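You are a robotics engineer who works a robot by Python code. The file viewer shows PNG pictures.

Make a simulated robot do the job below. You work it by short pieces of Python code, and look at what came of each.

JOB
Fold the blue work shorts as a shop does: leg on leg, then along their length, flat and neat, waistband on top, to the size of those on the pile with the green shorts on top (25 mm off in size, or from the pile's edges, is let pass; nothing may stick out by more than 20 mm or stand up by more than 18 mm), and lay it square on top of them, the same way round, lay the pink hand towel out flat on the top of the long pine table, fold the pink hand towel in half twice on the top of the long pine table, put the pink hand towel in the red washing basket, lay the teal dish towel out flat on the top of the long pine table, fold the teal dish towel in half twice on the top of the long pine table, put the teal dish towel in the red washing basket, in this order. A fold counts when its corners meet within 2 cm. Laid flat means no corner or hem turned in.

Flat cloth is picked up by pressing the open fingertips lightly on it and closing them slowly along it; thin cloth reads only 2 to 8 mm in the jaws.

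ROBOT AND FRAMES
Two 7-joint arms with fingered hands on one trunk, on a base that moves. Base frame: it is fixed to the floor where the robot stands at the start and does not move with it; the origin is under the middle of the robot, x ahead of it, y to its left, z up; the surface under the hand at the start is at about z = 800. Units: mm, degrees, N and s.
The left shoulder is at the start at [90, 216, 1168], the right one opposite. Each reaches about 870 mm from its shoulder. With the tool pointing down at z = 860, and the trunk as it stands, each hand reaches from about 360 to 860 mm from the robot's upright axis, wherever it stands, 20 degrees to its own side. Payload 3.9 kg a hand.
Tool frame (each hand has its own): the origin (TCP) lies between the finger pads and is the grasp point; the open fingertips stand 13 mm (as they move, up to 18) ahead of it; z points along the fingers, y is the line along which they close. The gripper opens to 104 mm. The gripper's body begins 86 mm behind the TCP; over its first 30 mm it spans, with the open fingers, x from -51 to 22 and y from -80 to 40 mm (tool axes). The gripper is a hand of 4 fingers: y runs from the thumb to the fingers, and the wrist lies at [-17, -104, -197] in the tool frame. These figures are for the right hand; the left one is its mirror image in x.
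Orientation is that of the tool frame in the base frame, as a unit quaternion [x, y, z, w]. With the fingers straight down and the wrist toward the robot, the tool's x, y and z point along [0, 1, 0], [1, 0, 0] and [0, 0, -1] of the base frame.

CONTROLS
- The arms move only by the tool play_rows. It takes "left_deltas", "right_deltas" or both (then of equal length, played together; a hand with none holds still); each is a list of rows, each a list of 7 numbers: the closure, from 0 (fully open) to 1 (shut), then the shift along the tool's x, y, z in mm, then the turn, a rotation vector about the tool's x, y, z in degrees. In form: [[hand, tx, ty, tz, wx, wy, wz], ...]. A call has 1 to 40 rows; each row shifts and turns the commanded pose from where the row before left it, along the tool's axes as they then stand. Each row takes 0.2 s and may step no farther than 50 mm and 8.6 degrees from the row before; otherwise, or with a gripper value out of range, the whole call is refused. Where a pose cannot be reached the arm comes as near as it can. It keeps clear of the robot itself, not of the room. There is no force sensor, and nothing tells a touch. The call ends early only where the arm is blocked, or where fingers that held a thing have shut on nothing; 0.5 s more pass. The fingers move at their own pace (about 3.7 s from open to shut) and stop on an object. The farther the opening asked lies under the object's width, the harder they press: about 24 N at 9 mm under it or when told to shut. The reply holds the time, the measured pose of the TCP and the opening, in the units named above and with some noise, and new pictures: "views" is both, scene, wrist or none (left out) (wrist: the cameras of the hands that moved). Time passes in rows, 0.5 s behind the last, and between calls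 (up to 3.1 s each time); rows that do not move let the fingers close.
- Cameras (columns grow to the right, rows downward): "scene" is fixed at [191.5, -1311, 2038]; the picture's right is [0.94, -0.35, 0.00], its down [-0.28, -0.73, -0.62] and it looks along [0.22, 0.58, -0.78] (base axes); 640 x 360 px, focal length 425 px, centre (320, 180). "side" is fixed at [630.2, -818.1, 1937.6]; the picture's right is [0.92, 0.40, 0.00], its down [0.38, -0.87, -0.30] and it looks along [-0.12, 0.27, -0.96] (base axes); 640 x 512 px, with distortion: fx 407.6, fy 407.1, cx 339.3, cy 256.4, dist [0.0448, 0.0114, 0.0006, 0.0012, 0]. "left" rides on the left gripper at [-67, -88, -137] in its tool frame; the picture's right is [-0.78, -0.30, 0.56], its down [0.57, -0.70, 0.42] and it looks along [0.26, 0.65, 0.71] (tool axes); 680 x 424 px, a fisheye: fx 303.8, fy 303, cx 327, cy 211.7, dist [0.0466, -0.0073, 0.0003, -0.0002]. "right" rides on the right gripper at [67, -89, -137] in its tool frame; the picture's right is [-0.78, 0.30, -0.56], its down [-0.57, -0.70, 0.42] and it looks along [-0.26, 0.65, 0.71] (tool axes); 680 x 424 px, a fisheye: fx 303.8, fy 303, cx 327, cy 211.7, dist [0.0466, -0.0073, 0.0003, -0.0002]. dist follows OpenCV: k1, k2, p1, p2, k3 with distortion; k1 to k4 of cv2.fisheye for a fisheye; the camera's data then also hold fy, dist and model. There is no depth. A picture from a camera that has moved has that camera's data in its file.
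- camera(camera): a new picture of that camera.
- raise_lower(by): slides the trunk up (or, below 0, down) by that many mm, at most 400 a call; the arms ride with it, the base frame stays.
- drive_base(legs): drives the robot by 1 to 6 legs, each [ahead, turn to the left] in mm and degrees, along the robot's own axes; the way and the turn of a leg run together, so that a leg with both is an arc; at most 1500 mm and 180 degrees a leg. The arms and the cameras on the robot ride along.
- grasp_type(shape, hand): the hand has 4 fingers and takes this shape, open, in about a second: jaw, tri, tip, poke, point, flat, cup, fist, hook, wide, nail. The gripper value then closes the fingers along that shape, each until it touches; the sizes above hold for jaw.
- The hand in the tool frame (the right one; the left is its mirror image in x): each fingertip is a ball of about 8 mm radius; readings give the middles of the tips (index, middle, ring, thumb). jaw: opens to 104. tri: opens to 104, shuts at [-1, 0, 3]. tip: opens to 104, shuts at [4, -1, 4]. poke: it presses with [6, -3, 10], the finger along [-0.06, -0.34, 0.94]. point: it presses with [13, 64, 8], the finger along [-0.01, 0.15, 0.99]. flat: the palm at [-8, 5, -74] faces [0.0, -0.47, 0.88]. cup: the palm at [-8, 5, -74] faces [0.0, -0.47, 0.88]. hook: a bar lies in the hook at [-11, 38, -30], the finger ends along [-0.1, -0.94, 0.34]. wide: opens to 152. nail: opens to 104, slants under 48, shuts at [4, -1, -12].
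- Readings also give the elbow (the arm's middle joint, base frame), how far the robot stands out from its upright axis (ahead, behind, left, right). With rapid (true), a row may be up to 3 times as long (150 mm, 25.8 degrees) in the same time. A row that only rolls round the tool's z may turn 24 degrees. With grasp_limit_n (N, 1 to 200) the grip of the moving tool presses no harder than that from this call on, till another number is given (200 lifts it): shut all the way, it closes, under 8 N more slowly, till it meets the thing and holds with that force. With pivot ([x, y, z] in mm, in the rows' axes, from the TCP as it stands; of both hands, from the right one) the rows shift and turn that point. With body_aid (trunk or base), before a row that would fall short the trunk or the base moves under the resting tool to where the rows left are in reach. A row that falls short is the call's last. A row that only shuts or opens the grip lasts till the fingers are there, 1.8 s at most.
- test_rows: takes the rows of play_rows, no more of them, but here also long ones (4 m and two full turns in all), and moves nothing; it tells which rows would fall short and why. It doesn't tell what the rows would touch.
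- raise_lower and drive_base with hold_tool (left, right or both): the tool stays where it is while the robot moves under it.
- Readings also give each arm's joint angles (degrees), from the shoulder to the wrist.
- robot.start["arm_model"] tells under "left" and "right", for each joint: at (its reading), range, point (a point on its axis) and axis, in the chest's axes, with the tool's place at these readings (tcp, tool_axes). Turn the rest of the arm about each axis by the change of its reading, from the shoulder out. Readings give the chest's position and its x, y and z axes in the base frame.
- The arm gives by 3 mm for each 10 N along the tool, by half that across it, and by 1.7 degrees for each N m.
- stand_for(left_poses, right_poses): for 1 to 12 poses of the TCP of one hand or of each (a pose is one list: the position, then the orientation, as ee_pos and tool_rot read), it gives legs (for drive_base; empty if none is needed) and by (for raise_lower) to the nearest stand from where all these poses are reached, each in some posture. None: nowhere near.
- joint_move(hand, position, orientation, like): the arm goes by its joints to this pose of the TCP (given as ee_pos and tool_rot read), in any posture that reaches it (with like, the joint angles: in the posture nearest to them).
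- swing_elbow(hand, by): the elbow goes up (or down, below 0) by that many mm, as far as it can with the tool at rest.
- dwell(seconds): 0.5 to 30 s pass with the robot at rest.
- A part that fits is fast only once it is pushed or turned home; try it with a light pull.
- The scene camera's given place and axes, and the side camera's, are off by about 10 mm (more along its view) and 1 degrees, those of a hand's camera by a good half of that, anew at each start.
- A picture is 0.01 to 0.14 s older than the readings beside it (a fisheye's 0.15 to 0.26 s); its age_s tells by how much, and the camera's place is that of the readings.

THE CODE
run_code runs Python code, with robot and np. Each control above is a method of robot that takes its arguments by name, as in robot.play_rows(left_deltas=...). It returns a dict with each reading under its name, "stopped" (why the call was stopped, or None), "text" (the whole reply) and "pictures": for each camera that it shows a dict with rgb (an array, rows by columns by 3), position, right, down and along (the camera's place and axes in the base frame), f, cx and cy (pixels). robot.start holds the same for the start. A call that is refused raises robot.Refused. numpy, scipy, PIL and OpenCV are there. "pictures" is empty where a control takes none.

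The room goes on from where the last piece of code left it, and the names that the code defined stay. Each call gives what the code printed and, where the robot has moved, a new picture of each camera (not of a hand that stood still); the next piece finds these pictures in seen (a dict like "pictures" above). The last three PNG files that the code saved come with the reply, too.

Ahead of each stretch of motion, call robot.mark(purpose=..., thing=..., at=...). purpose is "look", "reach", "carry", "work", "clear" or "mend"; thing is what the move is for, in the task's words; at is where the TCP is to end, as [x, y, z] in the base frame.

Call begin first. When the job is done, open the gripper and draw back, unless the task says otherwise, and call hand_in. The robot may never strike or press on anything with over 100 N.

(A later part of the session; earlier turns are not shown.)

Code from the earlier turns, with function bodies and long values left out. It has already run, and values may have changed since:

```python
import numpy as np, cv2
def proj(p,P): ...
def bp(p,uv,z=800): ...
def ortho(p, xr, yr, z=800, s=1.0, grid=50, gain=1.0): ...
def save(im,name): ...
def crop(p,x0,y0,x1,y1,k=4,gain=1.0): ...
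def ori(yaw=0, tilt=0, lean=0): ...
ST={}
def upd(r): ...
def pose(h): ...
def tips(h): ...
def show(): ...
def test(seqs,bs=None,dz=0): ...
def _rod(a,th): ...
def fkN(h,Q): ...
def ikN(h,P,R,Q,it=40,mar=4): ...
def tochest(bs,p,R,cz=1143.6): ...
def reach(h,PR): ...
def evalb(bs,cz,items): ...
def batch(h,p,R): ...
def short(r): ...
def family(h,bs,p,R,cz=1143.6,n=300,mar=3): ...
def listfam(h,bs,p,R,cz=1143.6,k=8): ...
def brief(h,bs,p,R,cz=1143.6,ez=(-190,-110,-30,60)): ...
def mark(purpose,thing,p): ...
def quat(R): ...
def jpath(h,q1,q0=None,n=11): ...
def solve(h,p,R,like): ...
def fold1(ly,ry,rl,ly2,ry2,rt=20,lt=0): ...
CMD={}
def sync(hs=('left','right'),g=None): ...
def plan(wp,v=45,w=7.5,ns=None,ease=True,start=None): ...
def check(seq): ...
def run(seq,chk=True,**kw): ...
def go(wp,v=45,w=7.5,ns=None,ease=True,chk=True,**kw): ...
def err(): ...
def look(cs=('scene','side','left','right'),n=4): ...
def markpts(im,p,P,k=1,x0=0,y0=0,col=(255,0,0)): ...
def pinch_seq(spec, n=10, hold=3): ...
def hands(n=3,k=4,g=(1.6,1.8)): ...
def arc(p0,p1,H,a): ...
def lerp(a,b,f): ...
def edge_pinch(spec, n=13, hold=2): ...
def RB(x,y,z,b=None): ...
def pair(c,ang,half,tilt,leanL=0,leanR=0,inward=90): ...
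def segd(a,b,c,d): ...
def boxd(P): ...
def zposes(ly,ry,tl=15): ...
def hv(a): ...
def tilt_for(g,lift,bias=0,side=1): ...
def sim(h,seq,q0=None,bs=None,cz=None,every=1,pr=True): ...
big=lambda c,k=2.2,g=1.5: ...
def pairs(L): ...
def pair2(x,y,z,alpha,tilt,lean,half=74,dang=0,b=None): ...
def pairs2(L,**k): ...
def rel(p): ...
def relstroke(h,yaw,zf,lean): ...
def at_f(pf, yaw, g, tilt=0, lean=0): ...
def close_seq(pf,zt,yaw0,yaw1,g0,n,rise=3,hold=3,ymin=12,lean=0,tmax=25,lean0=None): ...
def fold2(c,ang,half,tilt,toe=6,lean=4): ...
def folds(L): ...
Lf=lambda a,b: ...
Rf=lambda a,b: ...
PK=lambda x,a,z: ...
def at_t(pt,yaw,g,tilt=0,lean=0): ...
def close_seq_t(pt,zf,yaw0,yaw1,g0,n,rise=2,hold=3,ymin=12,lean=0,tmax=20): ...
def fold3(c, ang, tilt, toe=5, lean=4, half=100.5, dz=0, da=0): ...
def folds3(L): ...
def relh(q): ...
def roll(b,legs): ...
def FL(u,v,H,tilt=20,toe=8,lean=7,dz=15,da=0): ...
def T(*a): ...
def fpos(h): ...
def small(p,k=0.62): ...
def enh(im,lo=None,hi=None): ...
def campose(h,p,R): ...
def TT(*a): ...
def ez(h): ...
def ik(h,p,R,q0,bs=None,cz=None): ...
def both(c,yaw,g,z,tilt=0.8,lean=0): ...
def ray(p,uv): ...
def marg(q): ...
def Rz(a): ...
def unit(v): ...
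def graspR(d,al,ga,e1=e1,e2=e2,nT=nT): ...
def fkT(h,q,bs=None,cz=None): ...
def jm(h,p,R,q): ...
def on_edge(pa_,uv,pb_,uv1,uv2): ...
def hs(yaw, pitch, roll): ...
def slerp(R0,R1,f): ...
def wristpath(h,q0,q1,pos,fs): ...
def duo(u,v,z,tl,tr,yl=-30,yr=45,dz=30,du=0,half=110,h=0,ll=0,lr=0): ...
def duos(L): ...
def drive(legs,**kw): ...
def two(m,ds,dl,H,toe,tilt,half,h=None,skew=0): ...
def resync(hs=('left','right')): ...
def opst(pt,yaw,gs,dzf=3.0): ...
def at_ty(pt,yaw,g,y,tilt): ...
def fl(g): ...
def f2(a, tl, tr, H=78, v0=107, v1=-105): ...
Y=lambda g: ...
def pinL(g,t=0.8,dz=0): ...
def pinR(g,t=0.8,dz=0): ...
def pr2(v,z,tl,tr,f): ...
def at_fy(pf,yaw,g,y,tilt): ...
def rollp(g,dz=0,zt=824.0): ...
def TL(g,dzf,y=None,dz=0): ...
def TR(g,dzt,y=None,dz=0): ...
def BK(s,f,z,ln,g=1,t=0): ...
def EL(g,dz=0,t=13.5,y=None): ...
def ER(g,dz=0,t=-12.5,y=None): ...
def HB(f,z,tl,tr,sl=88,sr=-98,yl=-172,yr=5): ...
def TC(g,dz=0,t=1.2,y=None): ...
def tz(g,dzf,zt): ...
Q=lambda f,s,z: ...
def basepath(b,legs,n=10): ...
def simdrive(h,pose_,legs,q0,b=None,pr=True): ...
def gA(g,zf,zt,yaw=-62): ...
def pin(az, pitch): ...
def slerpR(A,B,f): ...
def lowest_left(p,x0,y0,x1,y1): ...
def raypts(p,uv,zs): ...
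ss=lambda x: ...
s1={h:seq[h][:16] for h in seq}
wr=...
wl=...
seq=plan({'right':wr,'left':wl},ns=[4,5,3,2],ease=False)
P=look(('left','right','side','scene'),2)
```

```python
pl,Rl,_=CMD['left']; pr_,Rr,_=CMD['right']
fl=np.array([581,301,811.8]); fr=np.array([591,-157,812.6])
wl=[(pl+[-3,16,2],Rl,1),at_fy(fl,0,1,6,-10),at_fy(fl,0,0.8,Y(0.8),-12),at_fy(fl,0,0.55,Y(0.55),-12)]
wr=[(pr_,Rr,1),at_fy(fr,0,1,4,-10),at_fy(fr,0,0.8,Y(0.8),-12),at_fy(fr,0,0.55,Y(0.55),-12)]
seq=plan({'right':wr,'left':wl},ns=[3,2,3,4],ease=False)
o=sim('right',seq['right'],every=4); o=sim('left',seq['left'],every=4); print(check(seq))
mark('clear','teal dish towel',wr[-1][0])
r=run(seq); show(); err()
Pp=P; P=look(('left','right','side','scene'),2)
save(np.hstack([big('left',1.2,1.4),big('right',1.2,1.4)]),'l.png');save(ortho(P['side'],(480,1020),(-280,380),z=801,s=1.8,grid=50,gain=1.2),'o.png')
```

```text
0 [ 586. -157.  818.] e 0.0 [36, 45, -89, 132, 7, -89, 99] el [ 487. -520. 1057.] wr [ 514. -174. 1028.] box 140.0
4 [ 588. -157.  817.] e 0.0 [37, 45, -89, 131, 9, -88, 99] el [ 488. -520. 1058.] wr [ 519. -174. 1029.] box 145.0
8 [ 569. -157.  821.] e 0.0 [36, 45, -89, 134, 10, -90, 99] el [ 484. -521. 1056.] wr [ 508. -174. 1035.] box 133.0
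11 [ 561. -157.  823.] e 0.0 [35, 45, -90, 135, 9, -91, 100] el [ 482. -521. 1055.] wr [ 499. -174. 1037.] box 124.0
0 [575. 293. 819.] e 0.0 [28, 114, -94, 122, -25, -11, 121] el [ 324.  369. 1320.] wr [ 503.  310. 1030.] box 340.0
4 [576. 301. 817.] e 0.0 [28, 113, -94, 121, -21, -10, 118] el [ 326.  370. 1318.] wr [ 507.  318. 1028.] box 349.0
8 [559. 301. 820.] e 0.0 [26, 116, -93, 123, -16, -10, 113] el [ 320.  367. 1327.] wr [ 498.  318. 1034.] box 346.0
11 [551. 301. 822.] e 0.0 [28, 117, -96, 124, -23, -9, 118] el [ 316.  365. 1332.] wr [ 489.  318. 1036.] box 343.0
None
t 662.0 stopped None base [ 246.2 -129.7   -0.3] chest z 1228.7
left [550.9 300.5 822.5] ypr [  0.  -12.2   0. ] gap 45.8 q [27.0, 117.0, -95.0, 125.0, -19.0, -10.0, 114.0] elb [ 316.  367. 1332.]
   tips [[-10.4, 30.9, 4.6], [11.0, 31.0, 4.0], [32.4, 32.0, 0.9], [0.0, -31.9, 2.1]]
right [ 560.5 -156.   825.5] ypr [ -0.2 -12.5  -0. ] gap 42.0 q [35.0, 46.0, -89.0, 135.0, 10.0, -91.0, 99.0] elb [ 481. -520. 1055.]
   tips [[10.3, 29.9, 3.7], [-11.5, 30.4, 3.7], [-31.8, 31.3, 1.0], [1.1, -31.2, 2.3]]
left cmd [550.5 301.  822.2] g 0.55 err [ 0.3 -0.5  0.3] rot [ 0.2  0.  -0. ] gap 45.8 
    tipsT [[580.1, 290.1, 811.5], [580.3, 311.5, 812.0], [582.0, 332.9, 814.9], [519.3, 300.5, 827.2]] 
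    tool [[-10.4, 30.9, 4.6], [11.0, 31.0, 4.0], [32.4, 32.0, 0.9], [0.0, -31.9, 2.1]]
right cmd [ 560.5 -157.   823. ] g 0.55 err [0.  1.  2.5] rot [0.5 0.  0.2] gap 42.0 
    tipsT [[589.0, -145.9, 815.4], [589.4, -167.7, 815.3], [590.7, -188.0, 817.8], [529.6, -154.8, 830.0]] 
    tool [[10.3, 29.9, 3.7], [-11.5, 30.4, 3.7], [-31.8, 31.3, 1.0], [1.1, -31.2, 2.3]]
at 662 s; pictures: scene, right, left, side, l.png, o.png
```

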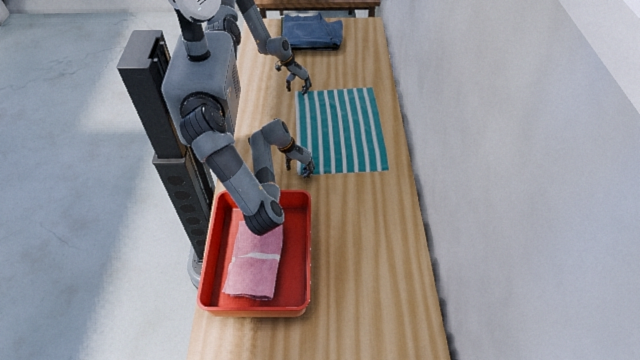

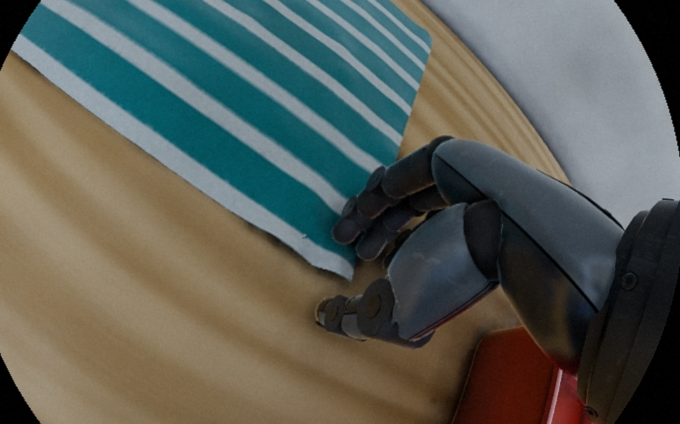

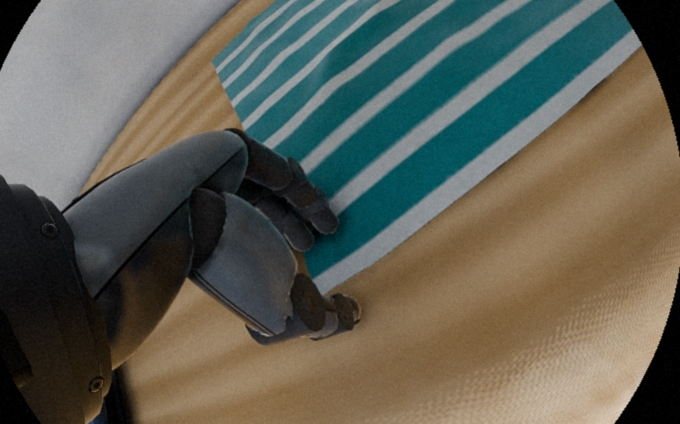

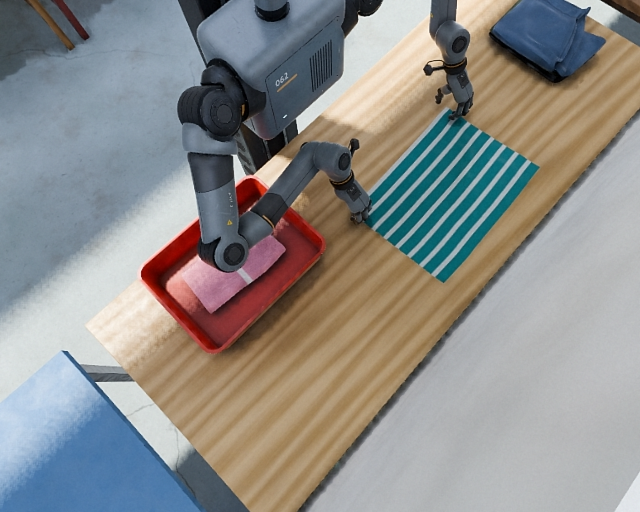

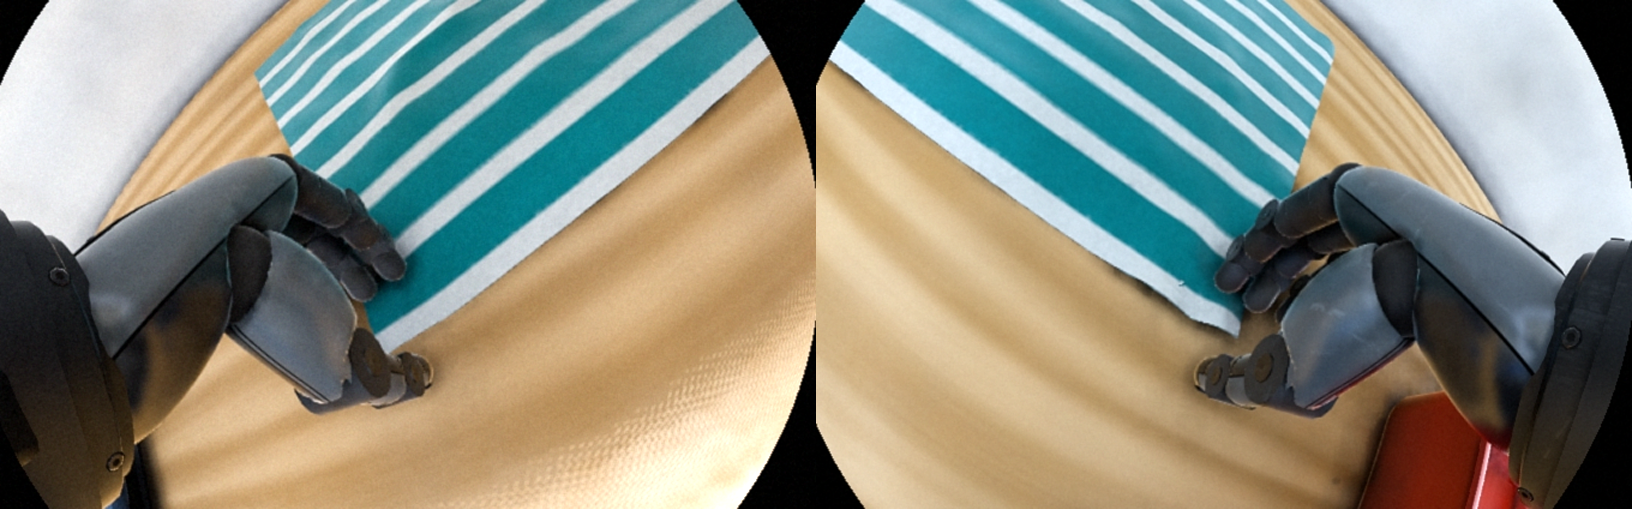

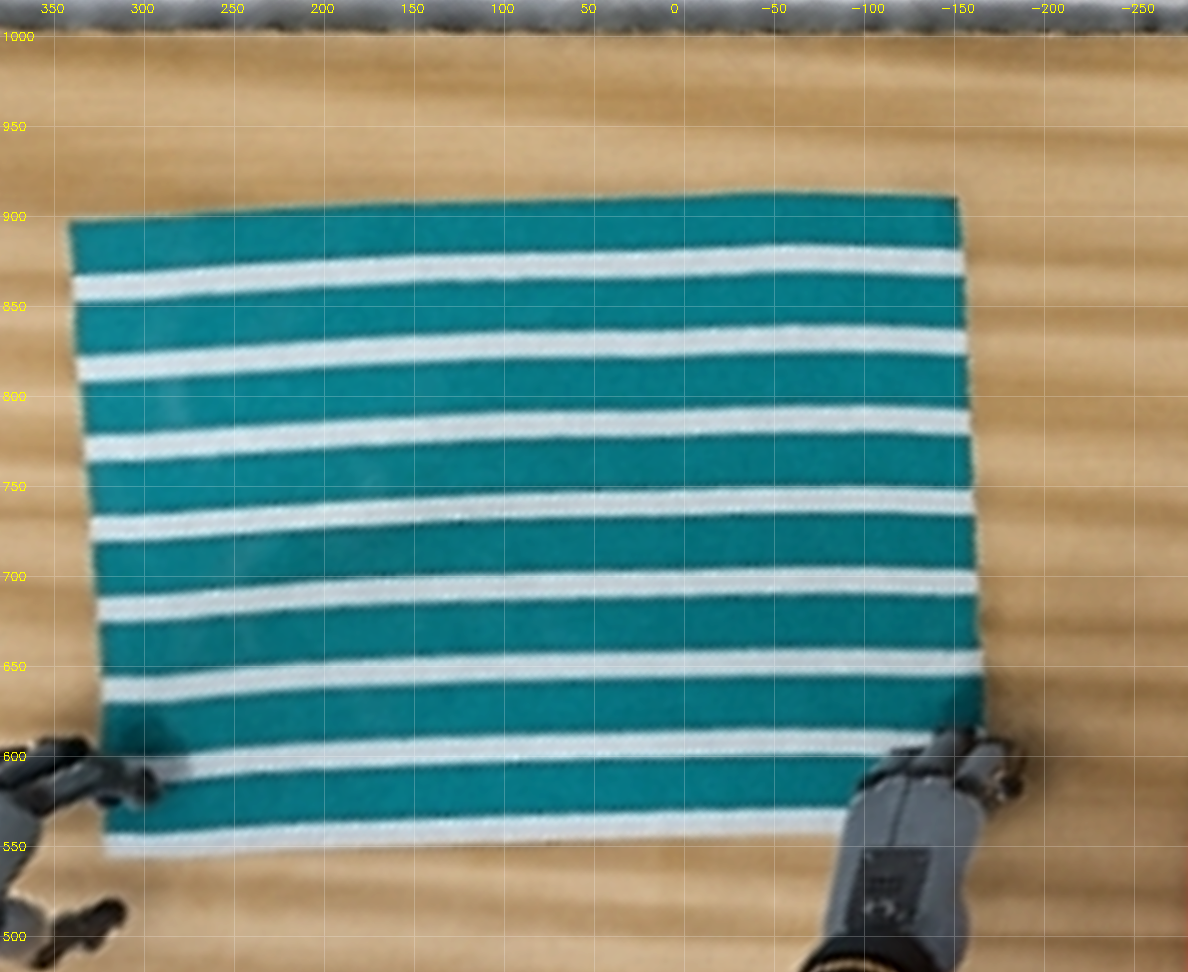

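```python
def cornersT(p,pts,z=801): return [bp(p,uv,z)[0].round(1) for uv in pts]
gl=(np.array([884,94,875.]),ori(-87.5,0.8,0),0.55); gr=(np.array([570,78,875.]),ori(92,0.8,0),0.55)
pl,Rl,_=CMD['left']; pr_,Rr,_=CMD['right']
wl=[(pl+[8,0,35],Rl,0.55),(np.array([720,250,900.]),ori(-45,-4,0),0.55),gl]
wr=[(pr_+[8,0,35],Rr,0.55),(np.array([590,-60,900.]),ori(45,-4,0),0.55),gr]
seq=plan({'right':wr,'left':wl},ns=[2,8,8],ease=False)
o=sim('right',seq['right'],every=2); qr=o[-1][0]; o=sim('left',seq['left'],every=2); ql=o[-1][0]; print(check(seq))
for h,q,g in (('left',ql,gl),('right',qr,gr)):
    print(h); sim(h,[(np.array([g[0][0]+du,g[0][1]+dv,z]),g[1],1) for du,dv,z in [(0,0,814),(-10,30,950),(-30,100,1080),(-40,135,1060),(-40,30,930),(-40,-110,820)]],q0=q)
```

```text
0 [ 565. -157.  843.] e 0.0 [36, 45, -87, 137, 12, -93, 99] el [ 486. -522. 1058.] wr [ 503. -174. 1057.] box 127.0
2 [ 572. -154.  867.] e 0.0 [37, 47, -84, 140, 13, -93, 92] el [ 487. -527. 1065.] wr [ 509. -179. 1079.] box 133.0
4 [ 579. -136.  882.] e 0.0 [34, 45, -80, 140, 13, -89, 79] el [ 482. -521. 1054.] wr [ 516. -176. 1092.] box 140.0
6 [ 586. -107.  893.] e 0.0 [39, 43, -80, 138, 16, -85, 71] el [ 502. -508. 1061.] wr [ 524. -162. 1101.] box 148.0
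8 [589. -75. 899.] e 0.0 [43, 40, -81, 136, 19, -79, 63] el [ 521. -492. 1067.] wr [ 534. -144. 1104.] box 157.0
10 [590. -45. 900.] e 0.0 [47, 37, -82, 133, 23, -72, 54] el [ 537. -477. 1075.] wr [ 545. -128. 1102.] box 169.0
12 [587. -14. 897.] e 0.0 [50, 34, -82, 128, 29, -65, 45] el [ 553. -458. 1082.] wr [ 559. -108. 1097.] box 183.0
14 [582.  21. 891.] e 0.0 [55, 30, -84, 123, 36, -58, 34] el [ 569. -432. 1090.] wr [ 573.  -81. 1090.] box 196.0
16 [575.  58. 882.] e 0.0 [59, 24, -85, 116, 45, -52, 23] el [ 583. -398. 1099.] wr [ 585.  -48. 1078.] box 209.0
17 [570.  78. 875.] e 0.0 [61, 20, -86, 111, 50, -48, 16] el [ 588. -379. 1104.] wr [ 591.  -29. 1070.] box 214.0
0 [553. 301. 842.] e 0.0 [26, 121, -92, 127, -15, -8, 112] el [ 310.  358. 1348.] wr [ 492.  318. 1056.] box 343.0
2 [568. 300. 866.] e 0.0 [24, 124, -87, 128, -12, -3, 106] el [ 307.  351. 1362.] wr [ 505.  324. 1079.] box 354.0
4 [602. 292. 881.] e 0.0 [17, 122, -74, 123, -15, 5, 104] el [ 319.  354. 1358.] wr [ 539.  331. 1092.] box 374.0
6 [649. 277. 893.] e 0.0 [6, 116, -54, 113, -28, 16, 112] el [ 336.  364. 1334.] wr [ 588.  332. 1100.] box 398.0
8 [698. 260. 899.] e 0.0 [10, 103, -46, 102, -46, 30, 119] el [ 350.  378. 1278.] wr [ 642.  329. 1104.] box 427.0
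10 [740. 239. 900.] e 0.0 [20, 91, -46, 91, -54, 43, 115] el [ 379.  378. 1225.] wr [ 695.  321. 1102.] box 456.0
12 [781. 208. 897.] e 0.0 [30, 79, -48, 81, -59, 53, 109] el [ 424.  362. 1184.] wr [ 750.  301. 1098.] box 483.0
14 [822. 167. 892.] e 0.0 [40, 67, -52, 69, -62, 62, 101] el [ 477.  330. 1156.] wr [ 808.  269. 1090.] box 511.0
16 [863. 120. 882.] e 0.0 [49, 53, -55, 52, -64, 70, 91] el [ 533.  278. 1138.] wr [ 866.  226. 1078.] box 542.0
17 [884.  94. 875.] e 0.0 [54, 45, -57, 41, -64, 74, 84] el [ 562.  239. 1134.] wr [ 896.  202. 1070.] box 559.0
None
left
0 [884.  94. 814.] e 0.0 [53, 37, -58, 28, -63, 72, 76] el [ 569.  206. 1110.] wr [ 896.  202. 1009.] box 561.0
1 [874. 124. 950.] e 0.0 [56, 55, -55, 50, -63, 79, 90] el [ 547.  276. 1167.] wr [ 886.  232. 1145.] box 562.0
2 [ 854.  194. 1080.] e 0.0 [62, 67, -51, 53, -59, 92, 92] el [ 527.  308. 1223.] wr [ 866.  302. 1275.] box 578.0
3 [ 844.  229. 1060.] e 0.0 [59, 68, -51, 51, -59, 93, 87] el [ 516.  317. 1218.] wr [ 856.  337. 1255.] box 589.0
4 [844. 124. 930.] e 0.0 [50, 59, -54, 60, -62, 75, 91] el [ 522.  298. 1159.] wr [ 856.  232. 1125.] box 535.0
5 [844. -16. 820.] e 0.0 [50, 41, -61, 54, -69, 60, 95] el [ 553.  226. 1103.] wr [ 856.   92. 1015.] box 491.0
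right
0 [570.  78. 814.] e 0.0 [57, 18, -91, 104, 45, -43, 14] el [ 574. -373. 1078.] wr [ 591.  -29. 1009.] box 218.0
1 [560. 108. 950.] e 0.0 [68, 16, -79, 114, 56, -56, 20] el [ 604. -350. 1134.] wr [ 581.    1. 1145.] box 204.0
2 [ 540.  178. 1080.] e 0.0 [83, 4, -66, 105, 68, -66, 23] el [ 611. -269. 1198.] wr [ 561.   71. 1275.] box 199.0
3 [ 530.  213. 1060.] e 0.0 [84, -2, -68, 98, 66, -63, 23] el [ 599. -238. 1196.] wr [ 551.  106. 1255.] box 207.0
4 [530. 108. 930.] e 0.0 [67, 16, -84, 116, 50, -54, 26] el [ 601. -347. 1127.] wr [ 551.    1. 1125.] box 174.0
5 [530. -32. 820.] e 0.0 [53, 39, -97, 126, 35, -41, 19] el [ 553. -479. 1099.] wr [ 551. -139. 1015.] box 179.0
at 662 s; pictures: scene, side
```

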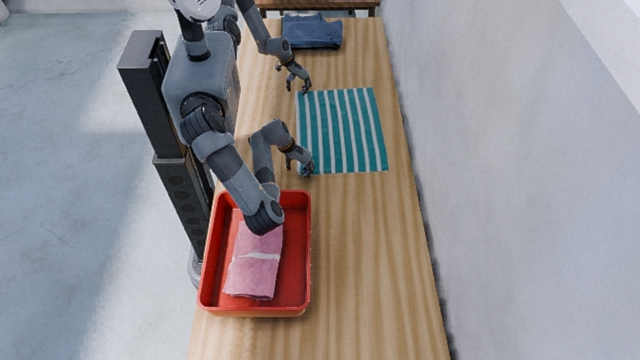

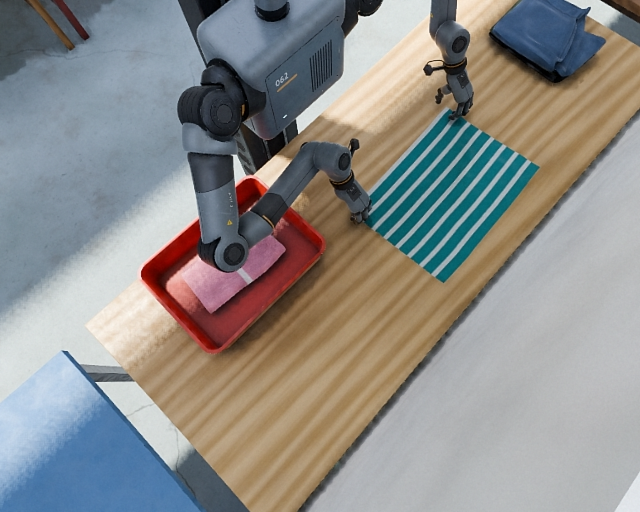

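```python
gl=(np.array([880,94,880.]),ori(-87.5,0.8,0),0.55); gr=(np.array([574,78,880.]),ori(92,0.8,0),0.55)
wl=[(pl+[8,0,35],CMD['left'][1],0.55),(np.array([720,250,905.]),ori(-45,-4,0),0.55),gl]
wr=[(pr_+[10,0,35],CMD['right'][1],0.55),(np.array([598,-60,905.]),ori(45,-4,0),0.55),gr]
seq=plan({'right':wr,'left':wl},ns=[2,8,8],ease=False)
mark('reach','teal dish towel',gr[0])
r=run(seq); show(); err()
r=robot.dwell(seconds=1.5); upd(r)
Pp=P; P=look(('left','right','side','scene'),6)
save(np.hstack([big('left',1.2,1.3),big('right',1.2,1.3)]),'l.png');save(ortho(P['side'],(480,1020),(-280,380),z=801,s=1.8,grid=50,gain=1.2),'o.png')
save(ortho(P['scene'],(480,1020),(-280,380),z=801,s=1.8,grid=50,gain=1.2),'o2.png')
```

```text
t 666.4 stopped None base [ 246.1 -129.7   -0.3] chest z 1229.4
left [881.2  93.5 878.8] ypr [-87.8   1.   -0.3] gap 46.4 q [53.0, 45.0, -54.0, 42.0, -67.0, 75.0, 86.0] elb [ 559.  244. 1132.]
   tips [[-10.4, 30.9, 4.6], [11.0, 31.0, 4.0], [32.4, 32.0, 0.9], [0.0, -31.9, 2.1]]
right [575.3  78.7 882.3] ypr [91.9  0.6  0.4] gap 44.7 q [68.0, 22.0, -90.0, 112.0, 53.0, -44.0, 20.0] elb [ 604. -374. 1137.]
   tips [[10.0, 31.0, 3.5], [-11.5, 30.4, 3.7], [-31.8, 32.0, 1.4], [0.0, -31.7, 3.2]]
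left cmd [880.  94. 880.] g 0.55 err [ 1.2 -0.5 -1.2] rot [-0.2 -0.3  0.2] gap 46.4 
    tipsT [[872.0, 62.2, 874.8], [893.4, 62.9, 875.3], [914.9, 62.8, 878.3], [880.0, 125.4, 876.2]] 
    tool [[-10.4, 30.9, 4.6], [11.0, 31.0, 4.0], [32.4, 32.0, 0.9], [0.0, -31.9, 2.1]]
right cmd [574.  78. 880.] g 0.55 err [1.3 0.7 2.3] rot [0.2 0.4 0.1] gap 44.7 
    tipsT [[564.3, 109.4, 879.2], [585.8, 109.5, 878.8], [606.1, 111.7, 881.0], [576.4, 47.0, 878.8]] 
    tool [[10.0, 31.0, 3.5], [-11.5, 30.4, 3.7], [-31.8, 32.0, 1.4], [0.0, -31.7, 3.2]]
at 668 s; pictures: scene, right, left, side, l.png, o.png, o2.png
```

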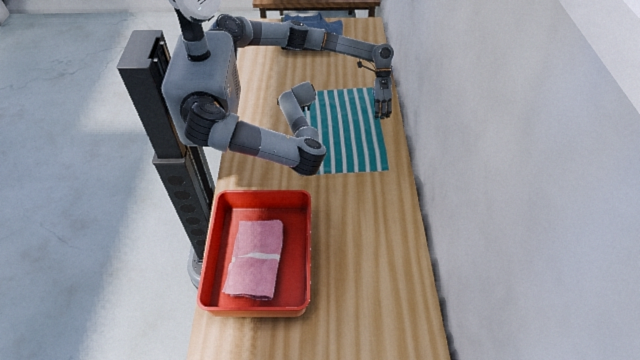

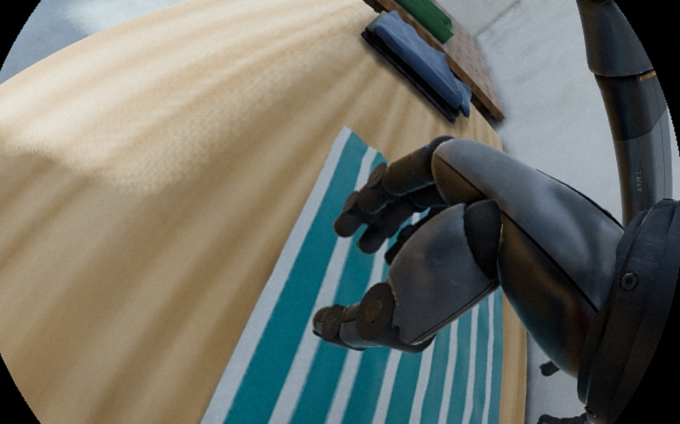

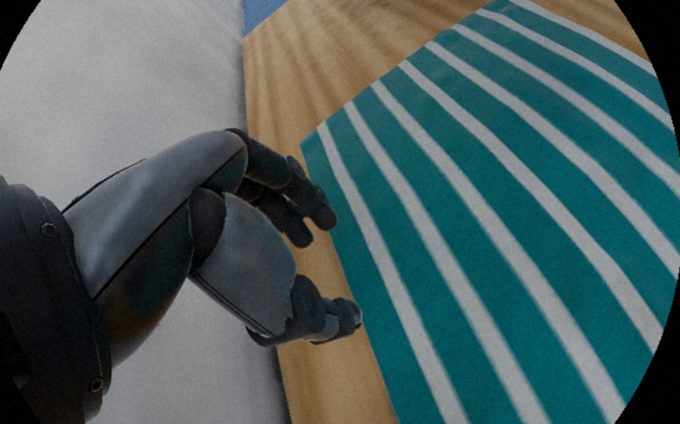

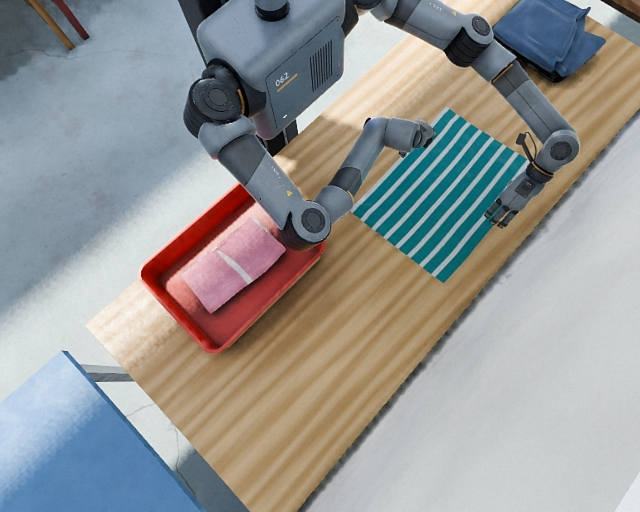

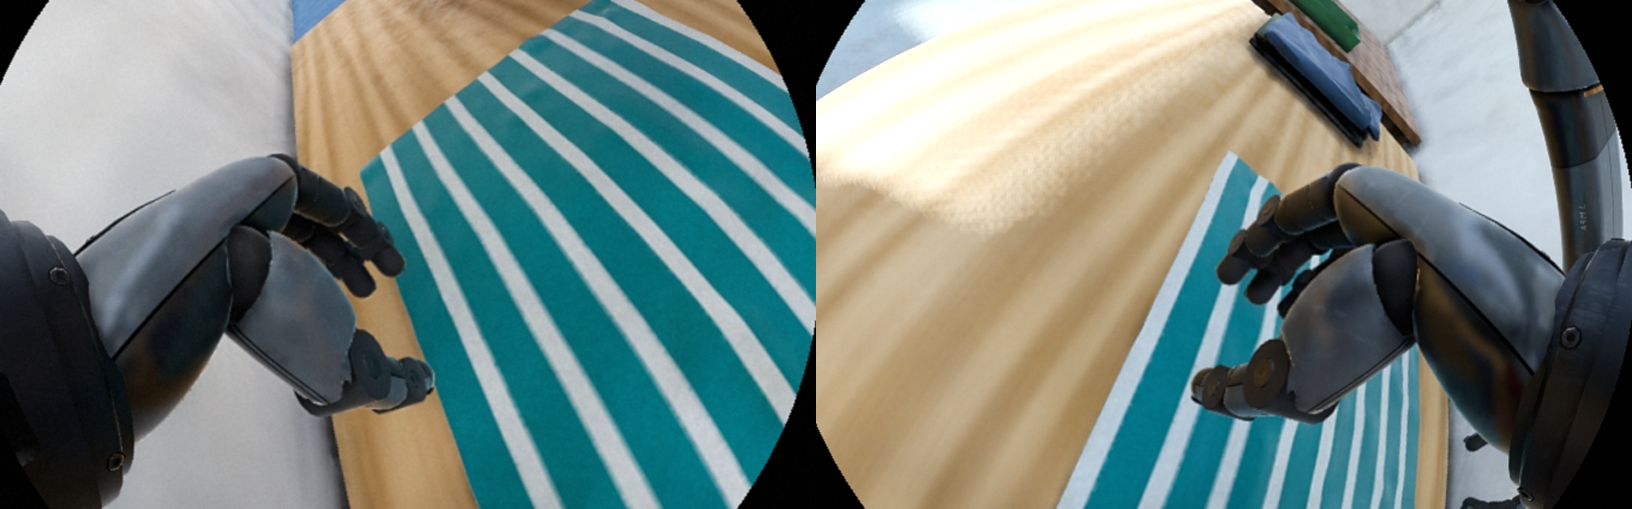

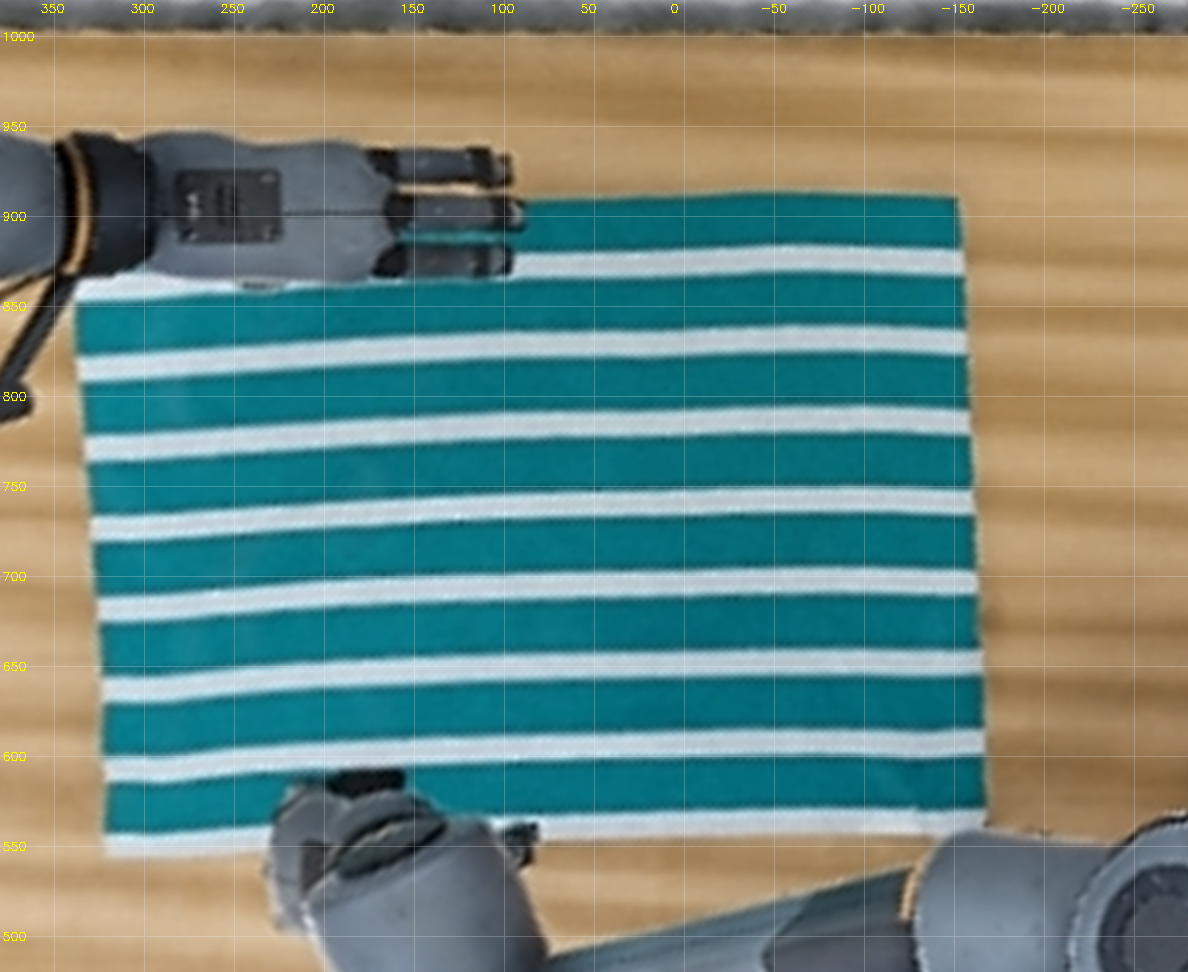

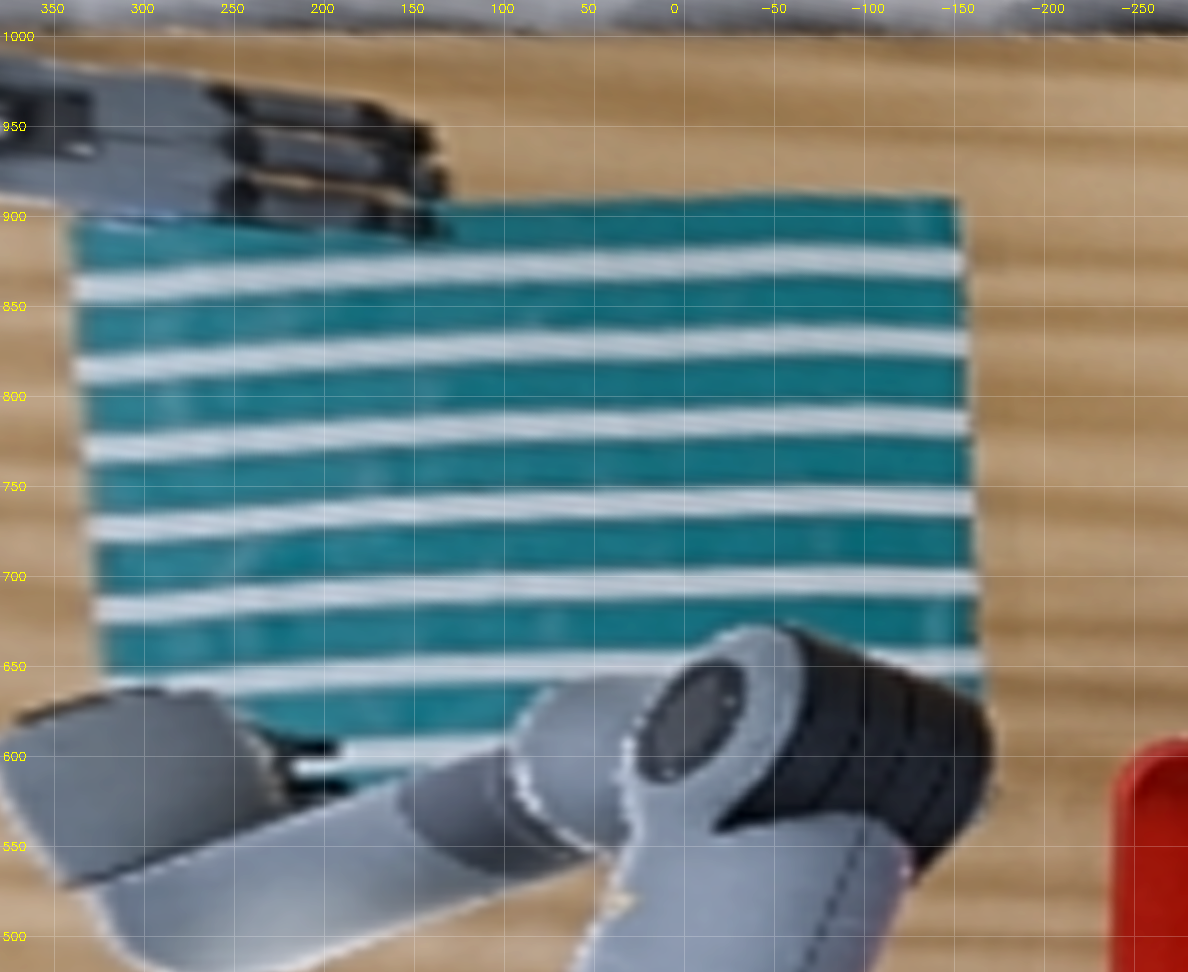

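```python
print('FR by left',bp(P['left'],(301,144),801).round(),'NL by right',bp(P['right'],(345,127),801).round())
cl=np.array([880,93.3]); cr=np.array([573,77.0]); yl,yr=-87.3,92.5
g0=0.61
wl=[both(cl,yl,g0,825,0.8),both(cl,yl,g0,809.7,0.8)]; wr=[both(cr,yr,g0,825,0.8),both(cr,yr,g0,808.7,0.8)]
seq=plan({'right':wr,'left':wl},ns=[3,3],ease=False)
mark('reach','teal dish towel',wr[-1][0])
r=run(seq); show(); err()
Pp=P; P=look(('left','right','side'),4)
save(np.hstack([crop(P['left'],250,170,430,350,4,1.5),crop(P['right'],250,170,430,350,4,1.5)]),'l.png')
im=ortho(P['side'],(500,960),(-200,380),z=809,s=2.2,grid=50,gain=1.2); save(im,'o.png')
```

```text
FR by left [[ 903. -136.  801.]] NL by right [[547. 322. 801.]]
t 669.5 stopped None base [ 246.1 -129.7   -0.3] chest z 1229.4
left [880.5  92.8 812.8] ypr [-87.2   1.   -0.2] gap 41.2 q [52.0, 37.0, -55.0, 30.0, -66.0, 72.0, 77.0] elb [ 565.  212. 1107.]
   tips [[-9.1, 27.7, 3.9], [11.2, 27.7, 3.4], [31.6, 28.5, 0.1], [0.2, -29.4, 2.8]]
right [572.7  77.6 815.9] ypr [92.3  0.6  0.4] gap 40.0 q [62.0, 19.0, -94.0, 104.0, 47.0, -39.0, 17.0] elb [ 588. -368. 1102.]
   tips [[8.7, 28.1, 4.3], [-11.0, 27.3, 3.9], [-31.7, 28.1, 0.6], [0.5, -28.8, 3.1]]
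left cmd [880.   93.3 813.2] g 0.61 err [ 0.5 -0.6 -0.4] rot [-0.2 -0.2 -0.1] gap 41.2 
    tipsT [[872.8, 64.6, 809.4], [893.1, 65.6, 809.8], [913.5, 65.8, 813.1], [879.3, 122.1, 809.5]] 
    tool [[-9.1, 27.7, 3.9], [11.2, 27.7, 3.4], [31.6, 28.5, 0.1], [0.2, -29.4, 2.8]]
right cmd [573.   77.  812.2] g 0.61 err [-0.3  0.7  3.7] rot [0.2 0.4 0.3] gap 40.0 
    tipsT [[562.9, 105.4, 812.0], [582.6, 105.4, 812.2], [603.3, 107.0, 815.4], [573.3, 48.9, 812.5]] 
    tool [[8.7, 28.1, 4.3], [-11.0, 27.3, 3.9], [-31.7, 28.1, 0.6], [0.5, -28.8, 3.1]]
at 669 s; pictures: scene, right, left, side, l.png, o.png
```

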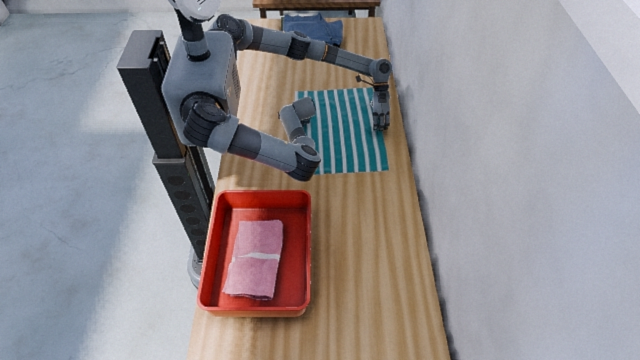

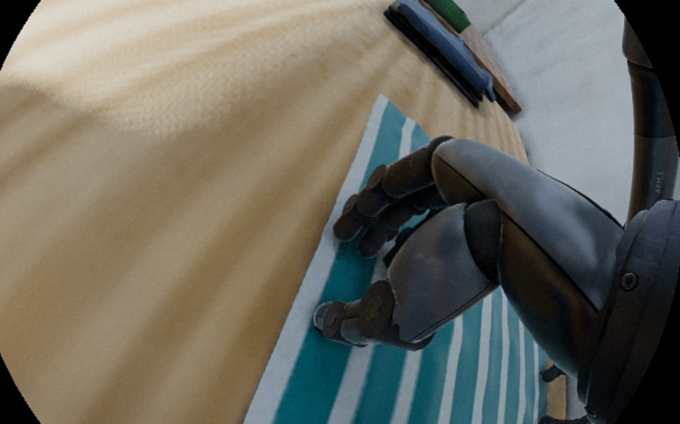

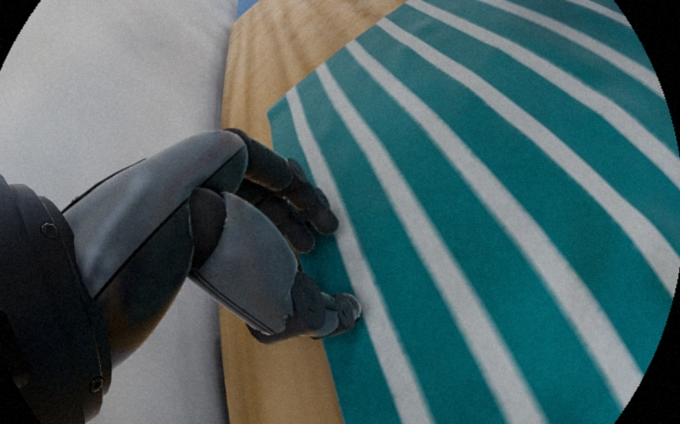

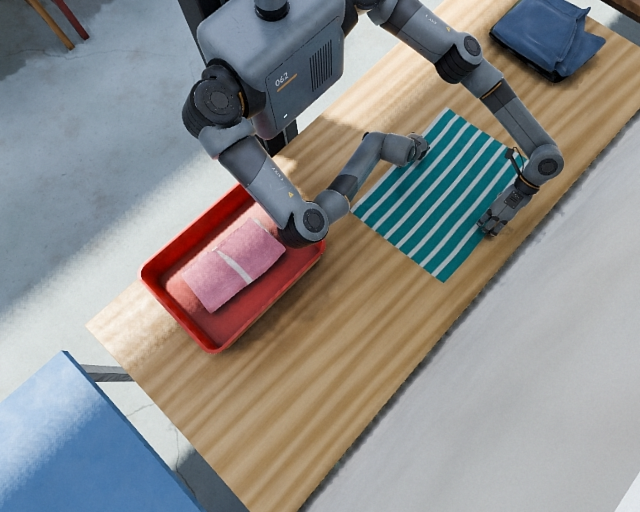

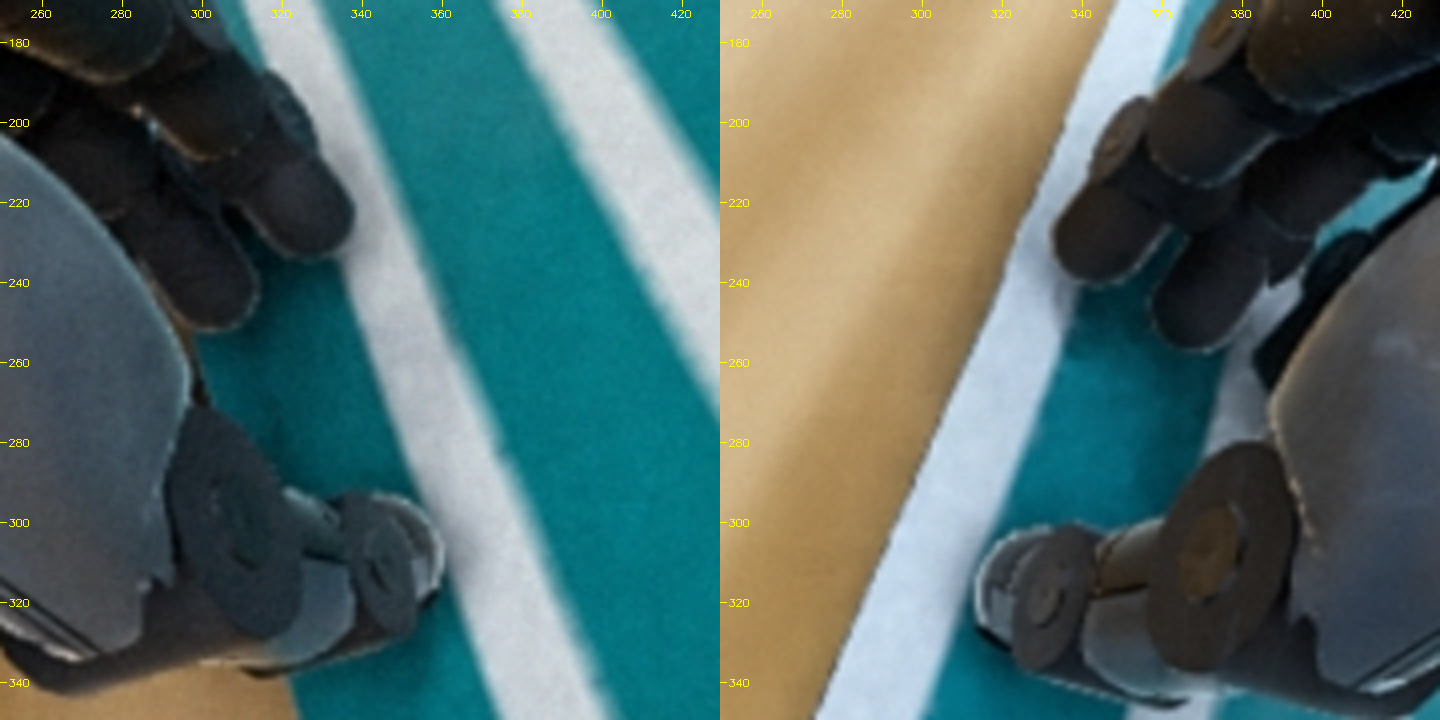

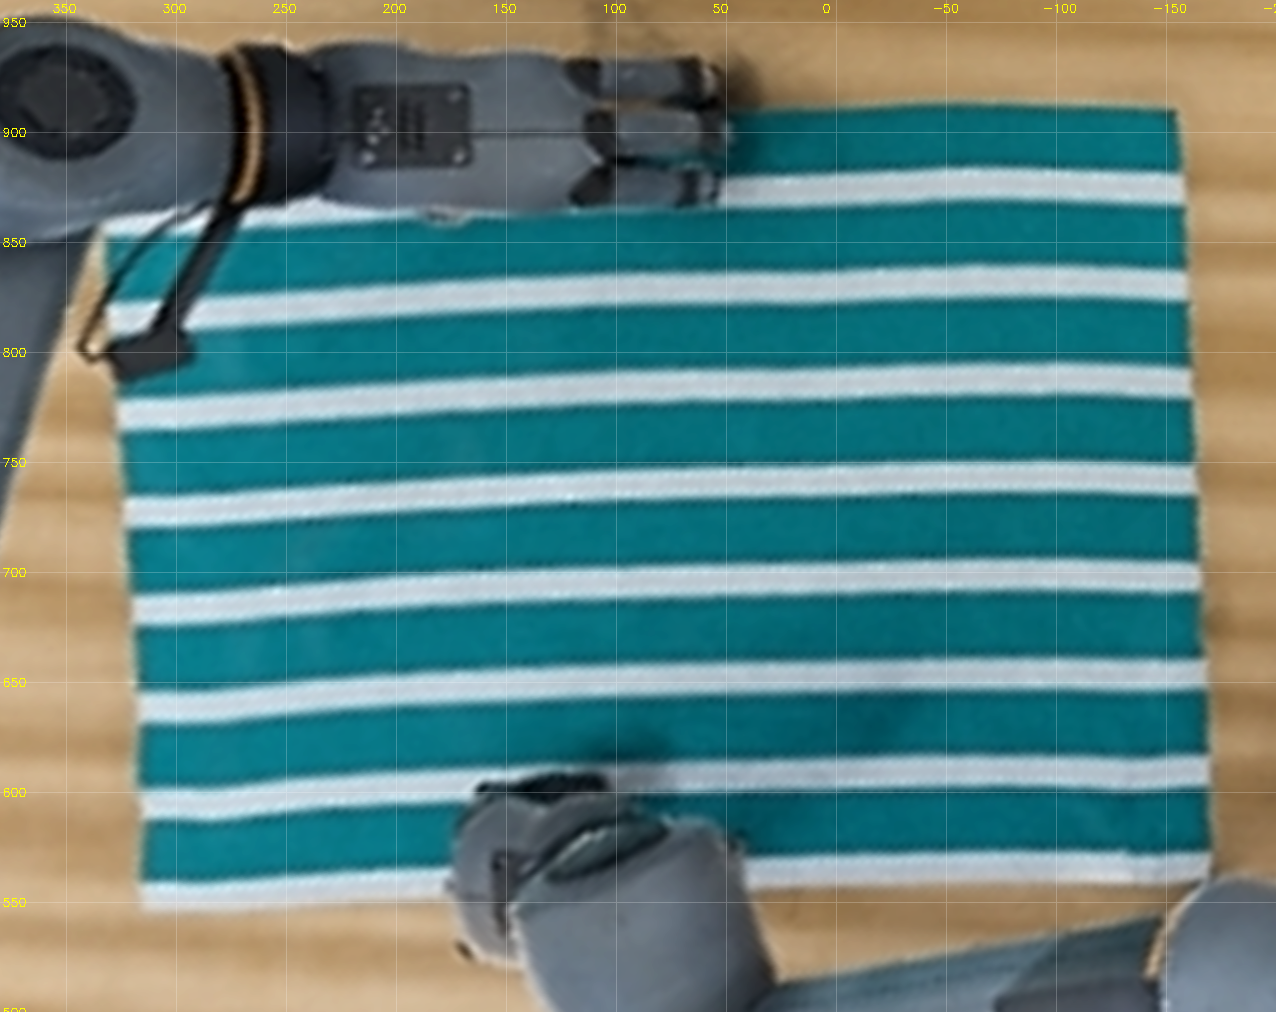

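```python
P=look(('side','scene','left'),12)
def overlay(c,h,x0,y0,x1,y1,k):
    im=crop(P[c],x0,y0,x1,y1,k,1.6).copy(); p,R=pose(h)[:2]
    for t in tips(h) if False else [p+R@np.array(a) for a in ST[h+'_fingertips']] if (h+'_fingertips') in ST else []:
        pass
    return im
print([k for k in ST.keys()])
tl=np.array([[872.8,64.6,809.4],[893.1,65.6,809.8],[913.5,65.8,813.1],[879.3,122.1,809.5]])
out=[]
for c,(x0,y0,x1,y1),k in (('side',(470,210,515,250),18),('scene',(365,105,400,145),18)):
    im=np.ascontiguousarray(crop(P[c],x0,y0,x1,y1,k,1.7)); uv=proj(P[c],tl); rr=8*(407/1450 if c=='side' else 425/1850)*k
    for a in uv: cv2.circle(im,(int((a[0]-x0+0.5)*k),int((a[1]-y0+0.5)*k)),int(rr),(255,0,0),1)
    out.append(im[:720])
save(np.hstack(out),'t.png')
print('FR by left',bp(P['left'],(268,108),801).round(),TT((P['left'],(268,108)),(Pp['left'],(268,108))) if False else '')
```

```text
['stopped', 'clock', 'left_ee_pos', 'left_tool_rot', 'left_finger_gap', 'left_shape', 'left_fingertips', 'left_joint angles', 'left_elbow', 'right_ee_pos', 'right_tool_rot', 'right_finger_gap', 'right_shape', 'right_fingertips', 'right_joint angles', 'right_elbow', 'trunk travel left (down, up)', 'robot x, y, heading', 'stands out', 'chest position', 'chest axes', 'arm_model', "left joints allow a turn about the tool's z of", "right joints allow a turn about the tool's z of", 'stopped in row 24 (left hand)', 'stopped in row 20 (right hand)']
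FR by left [[ 902. -144.  801.]]
at 669 s; pictures: t.png
```

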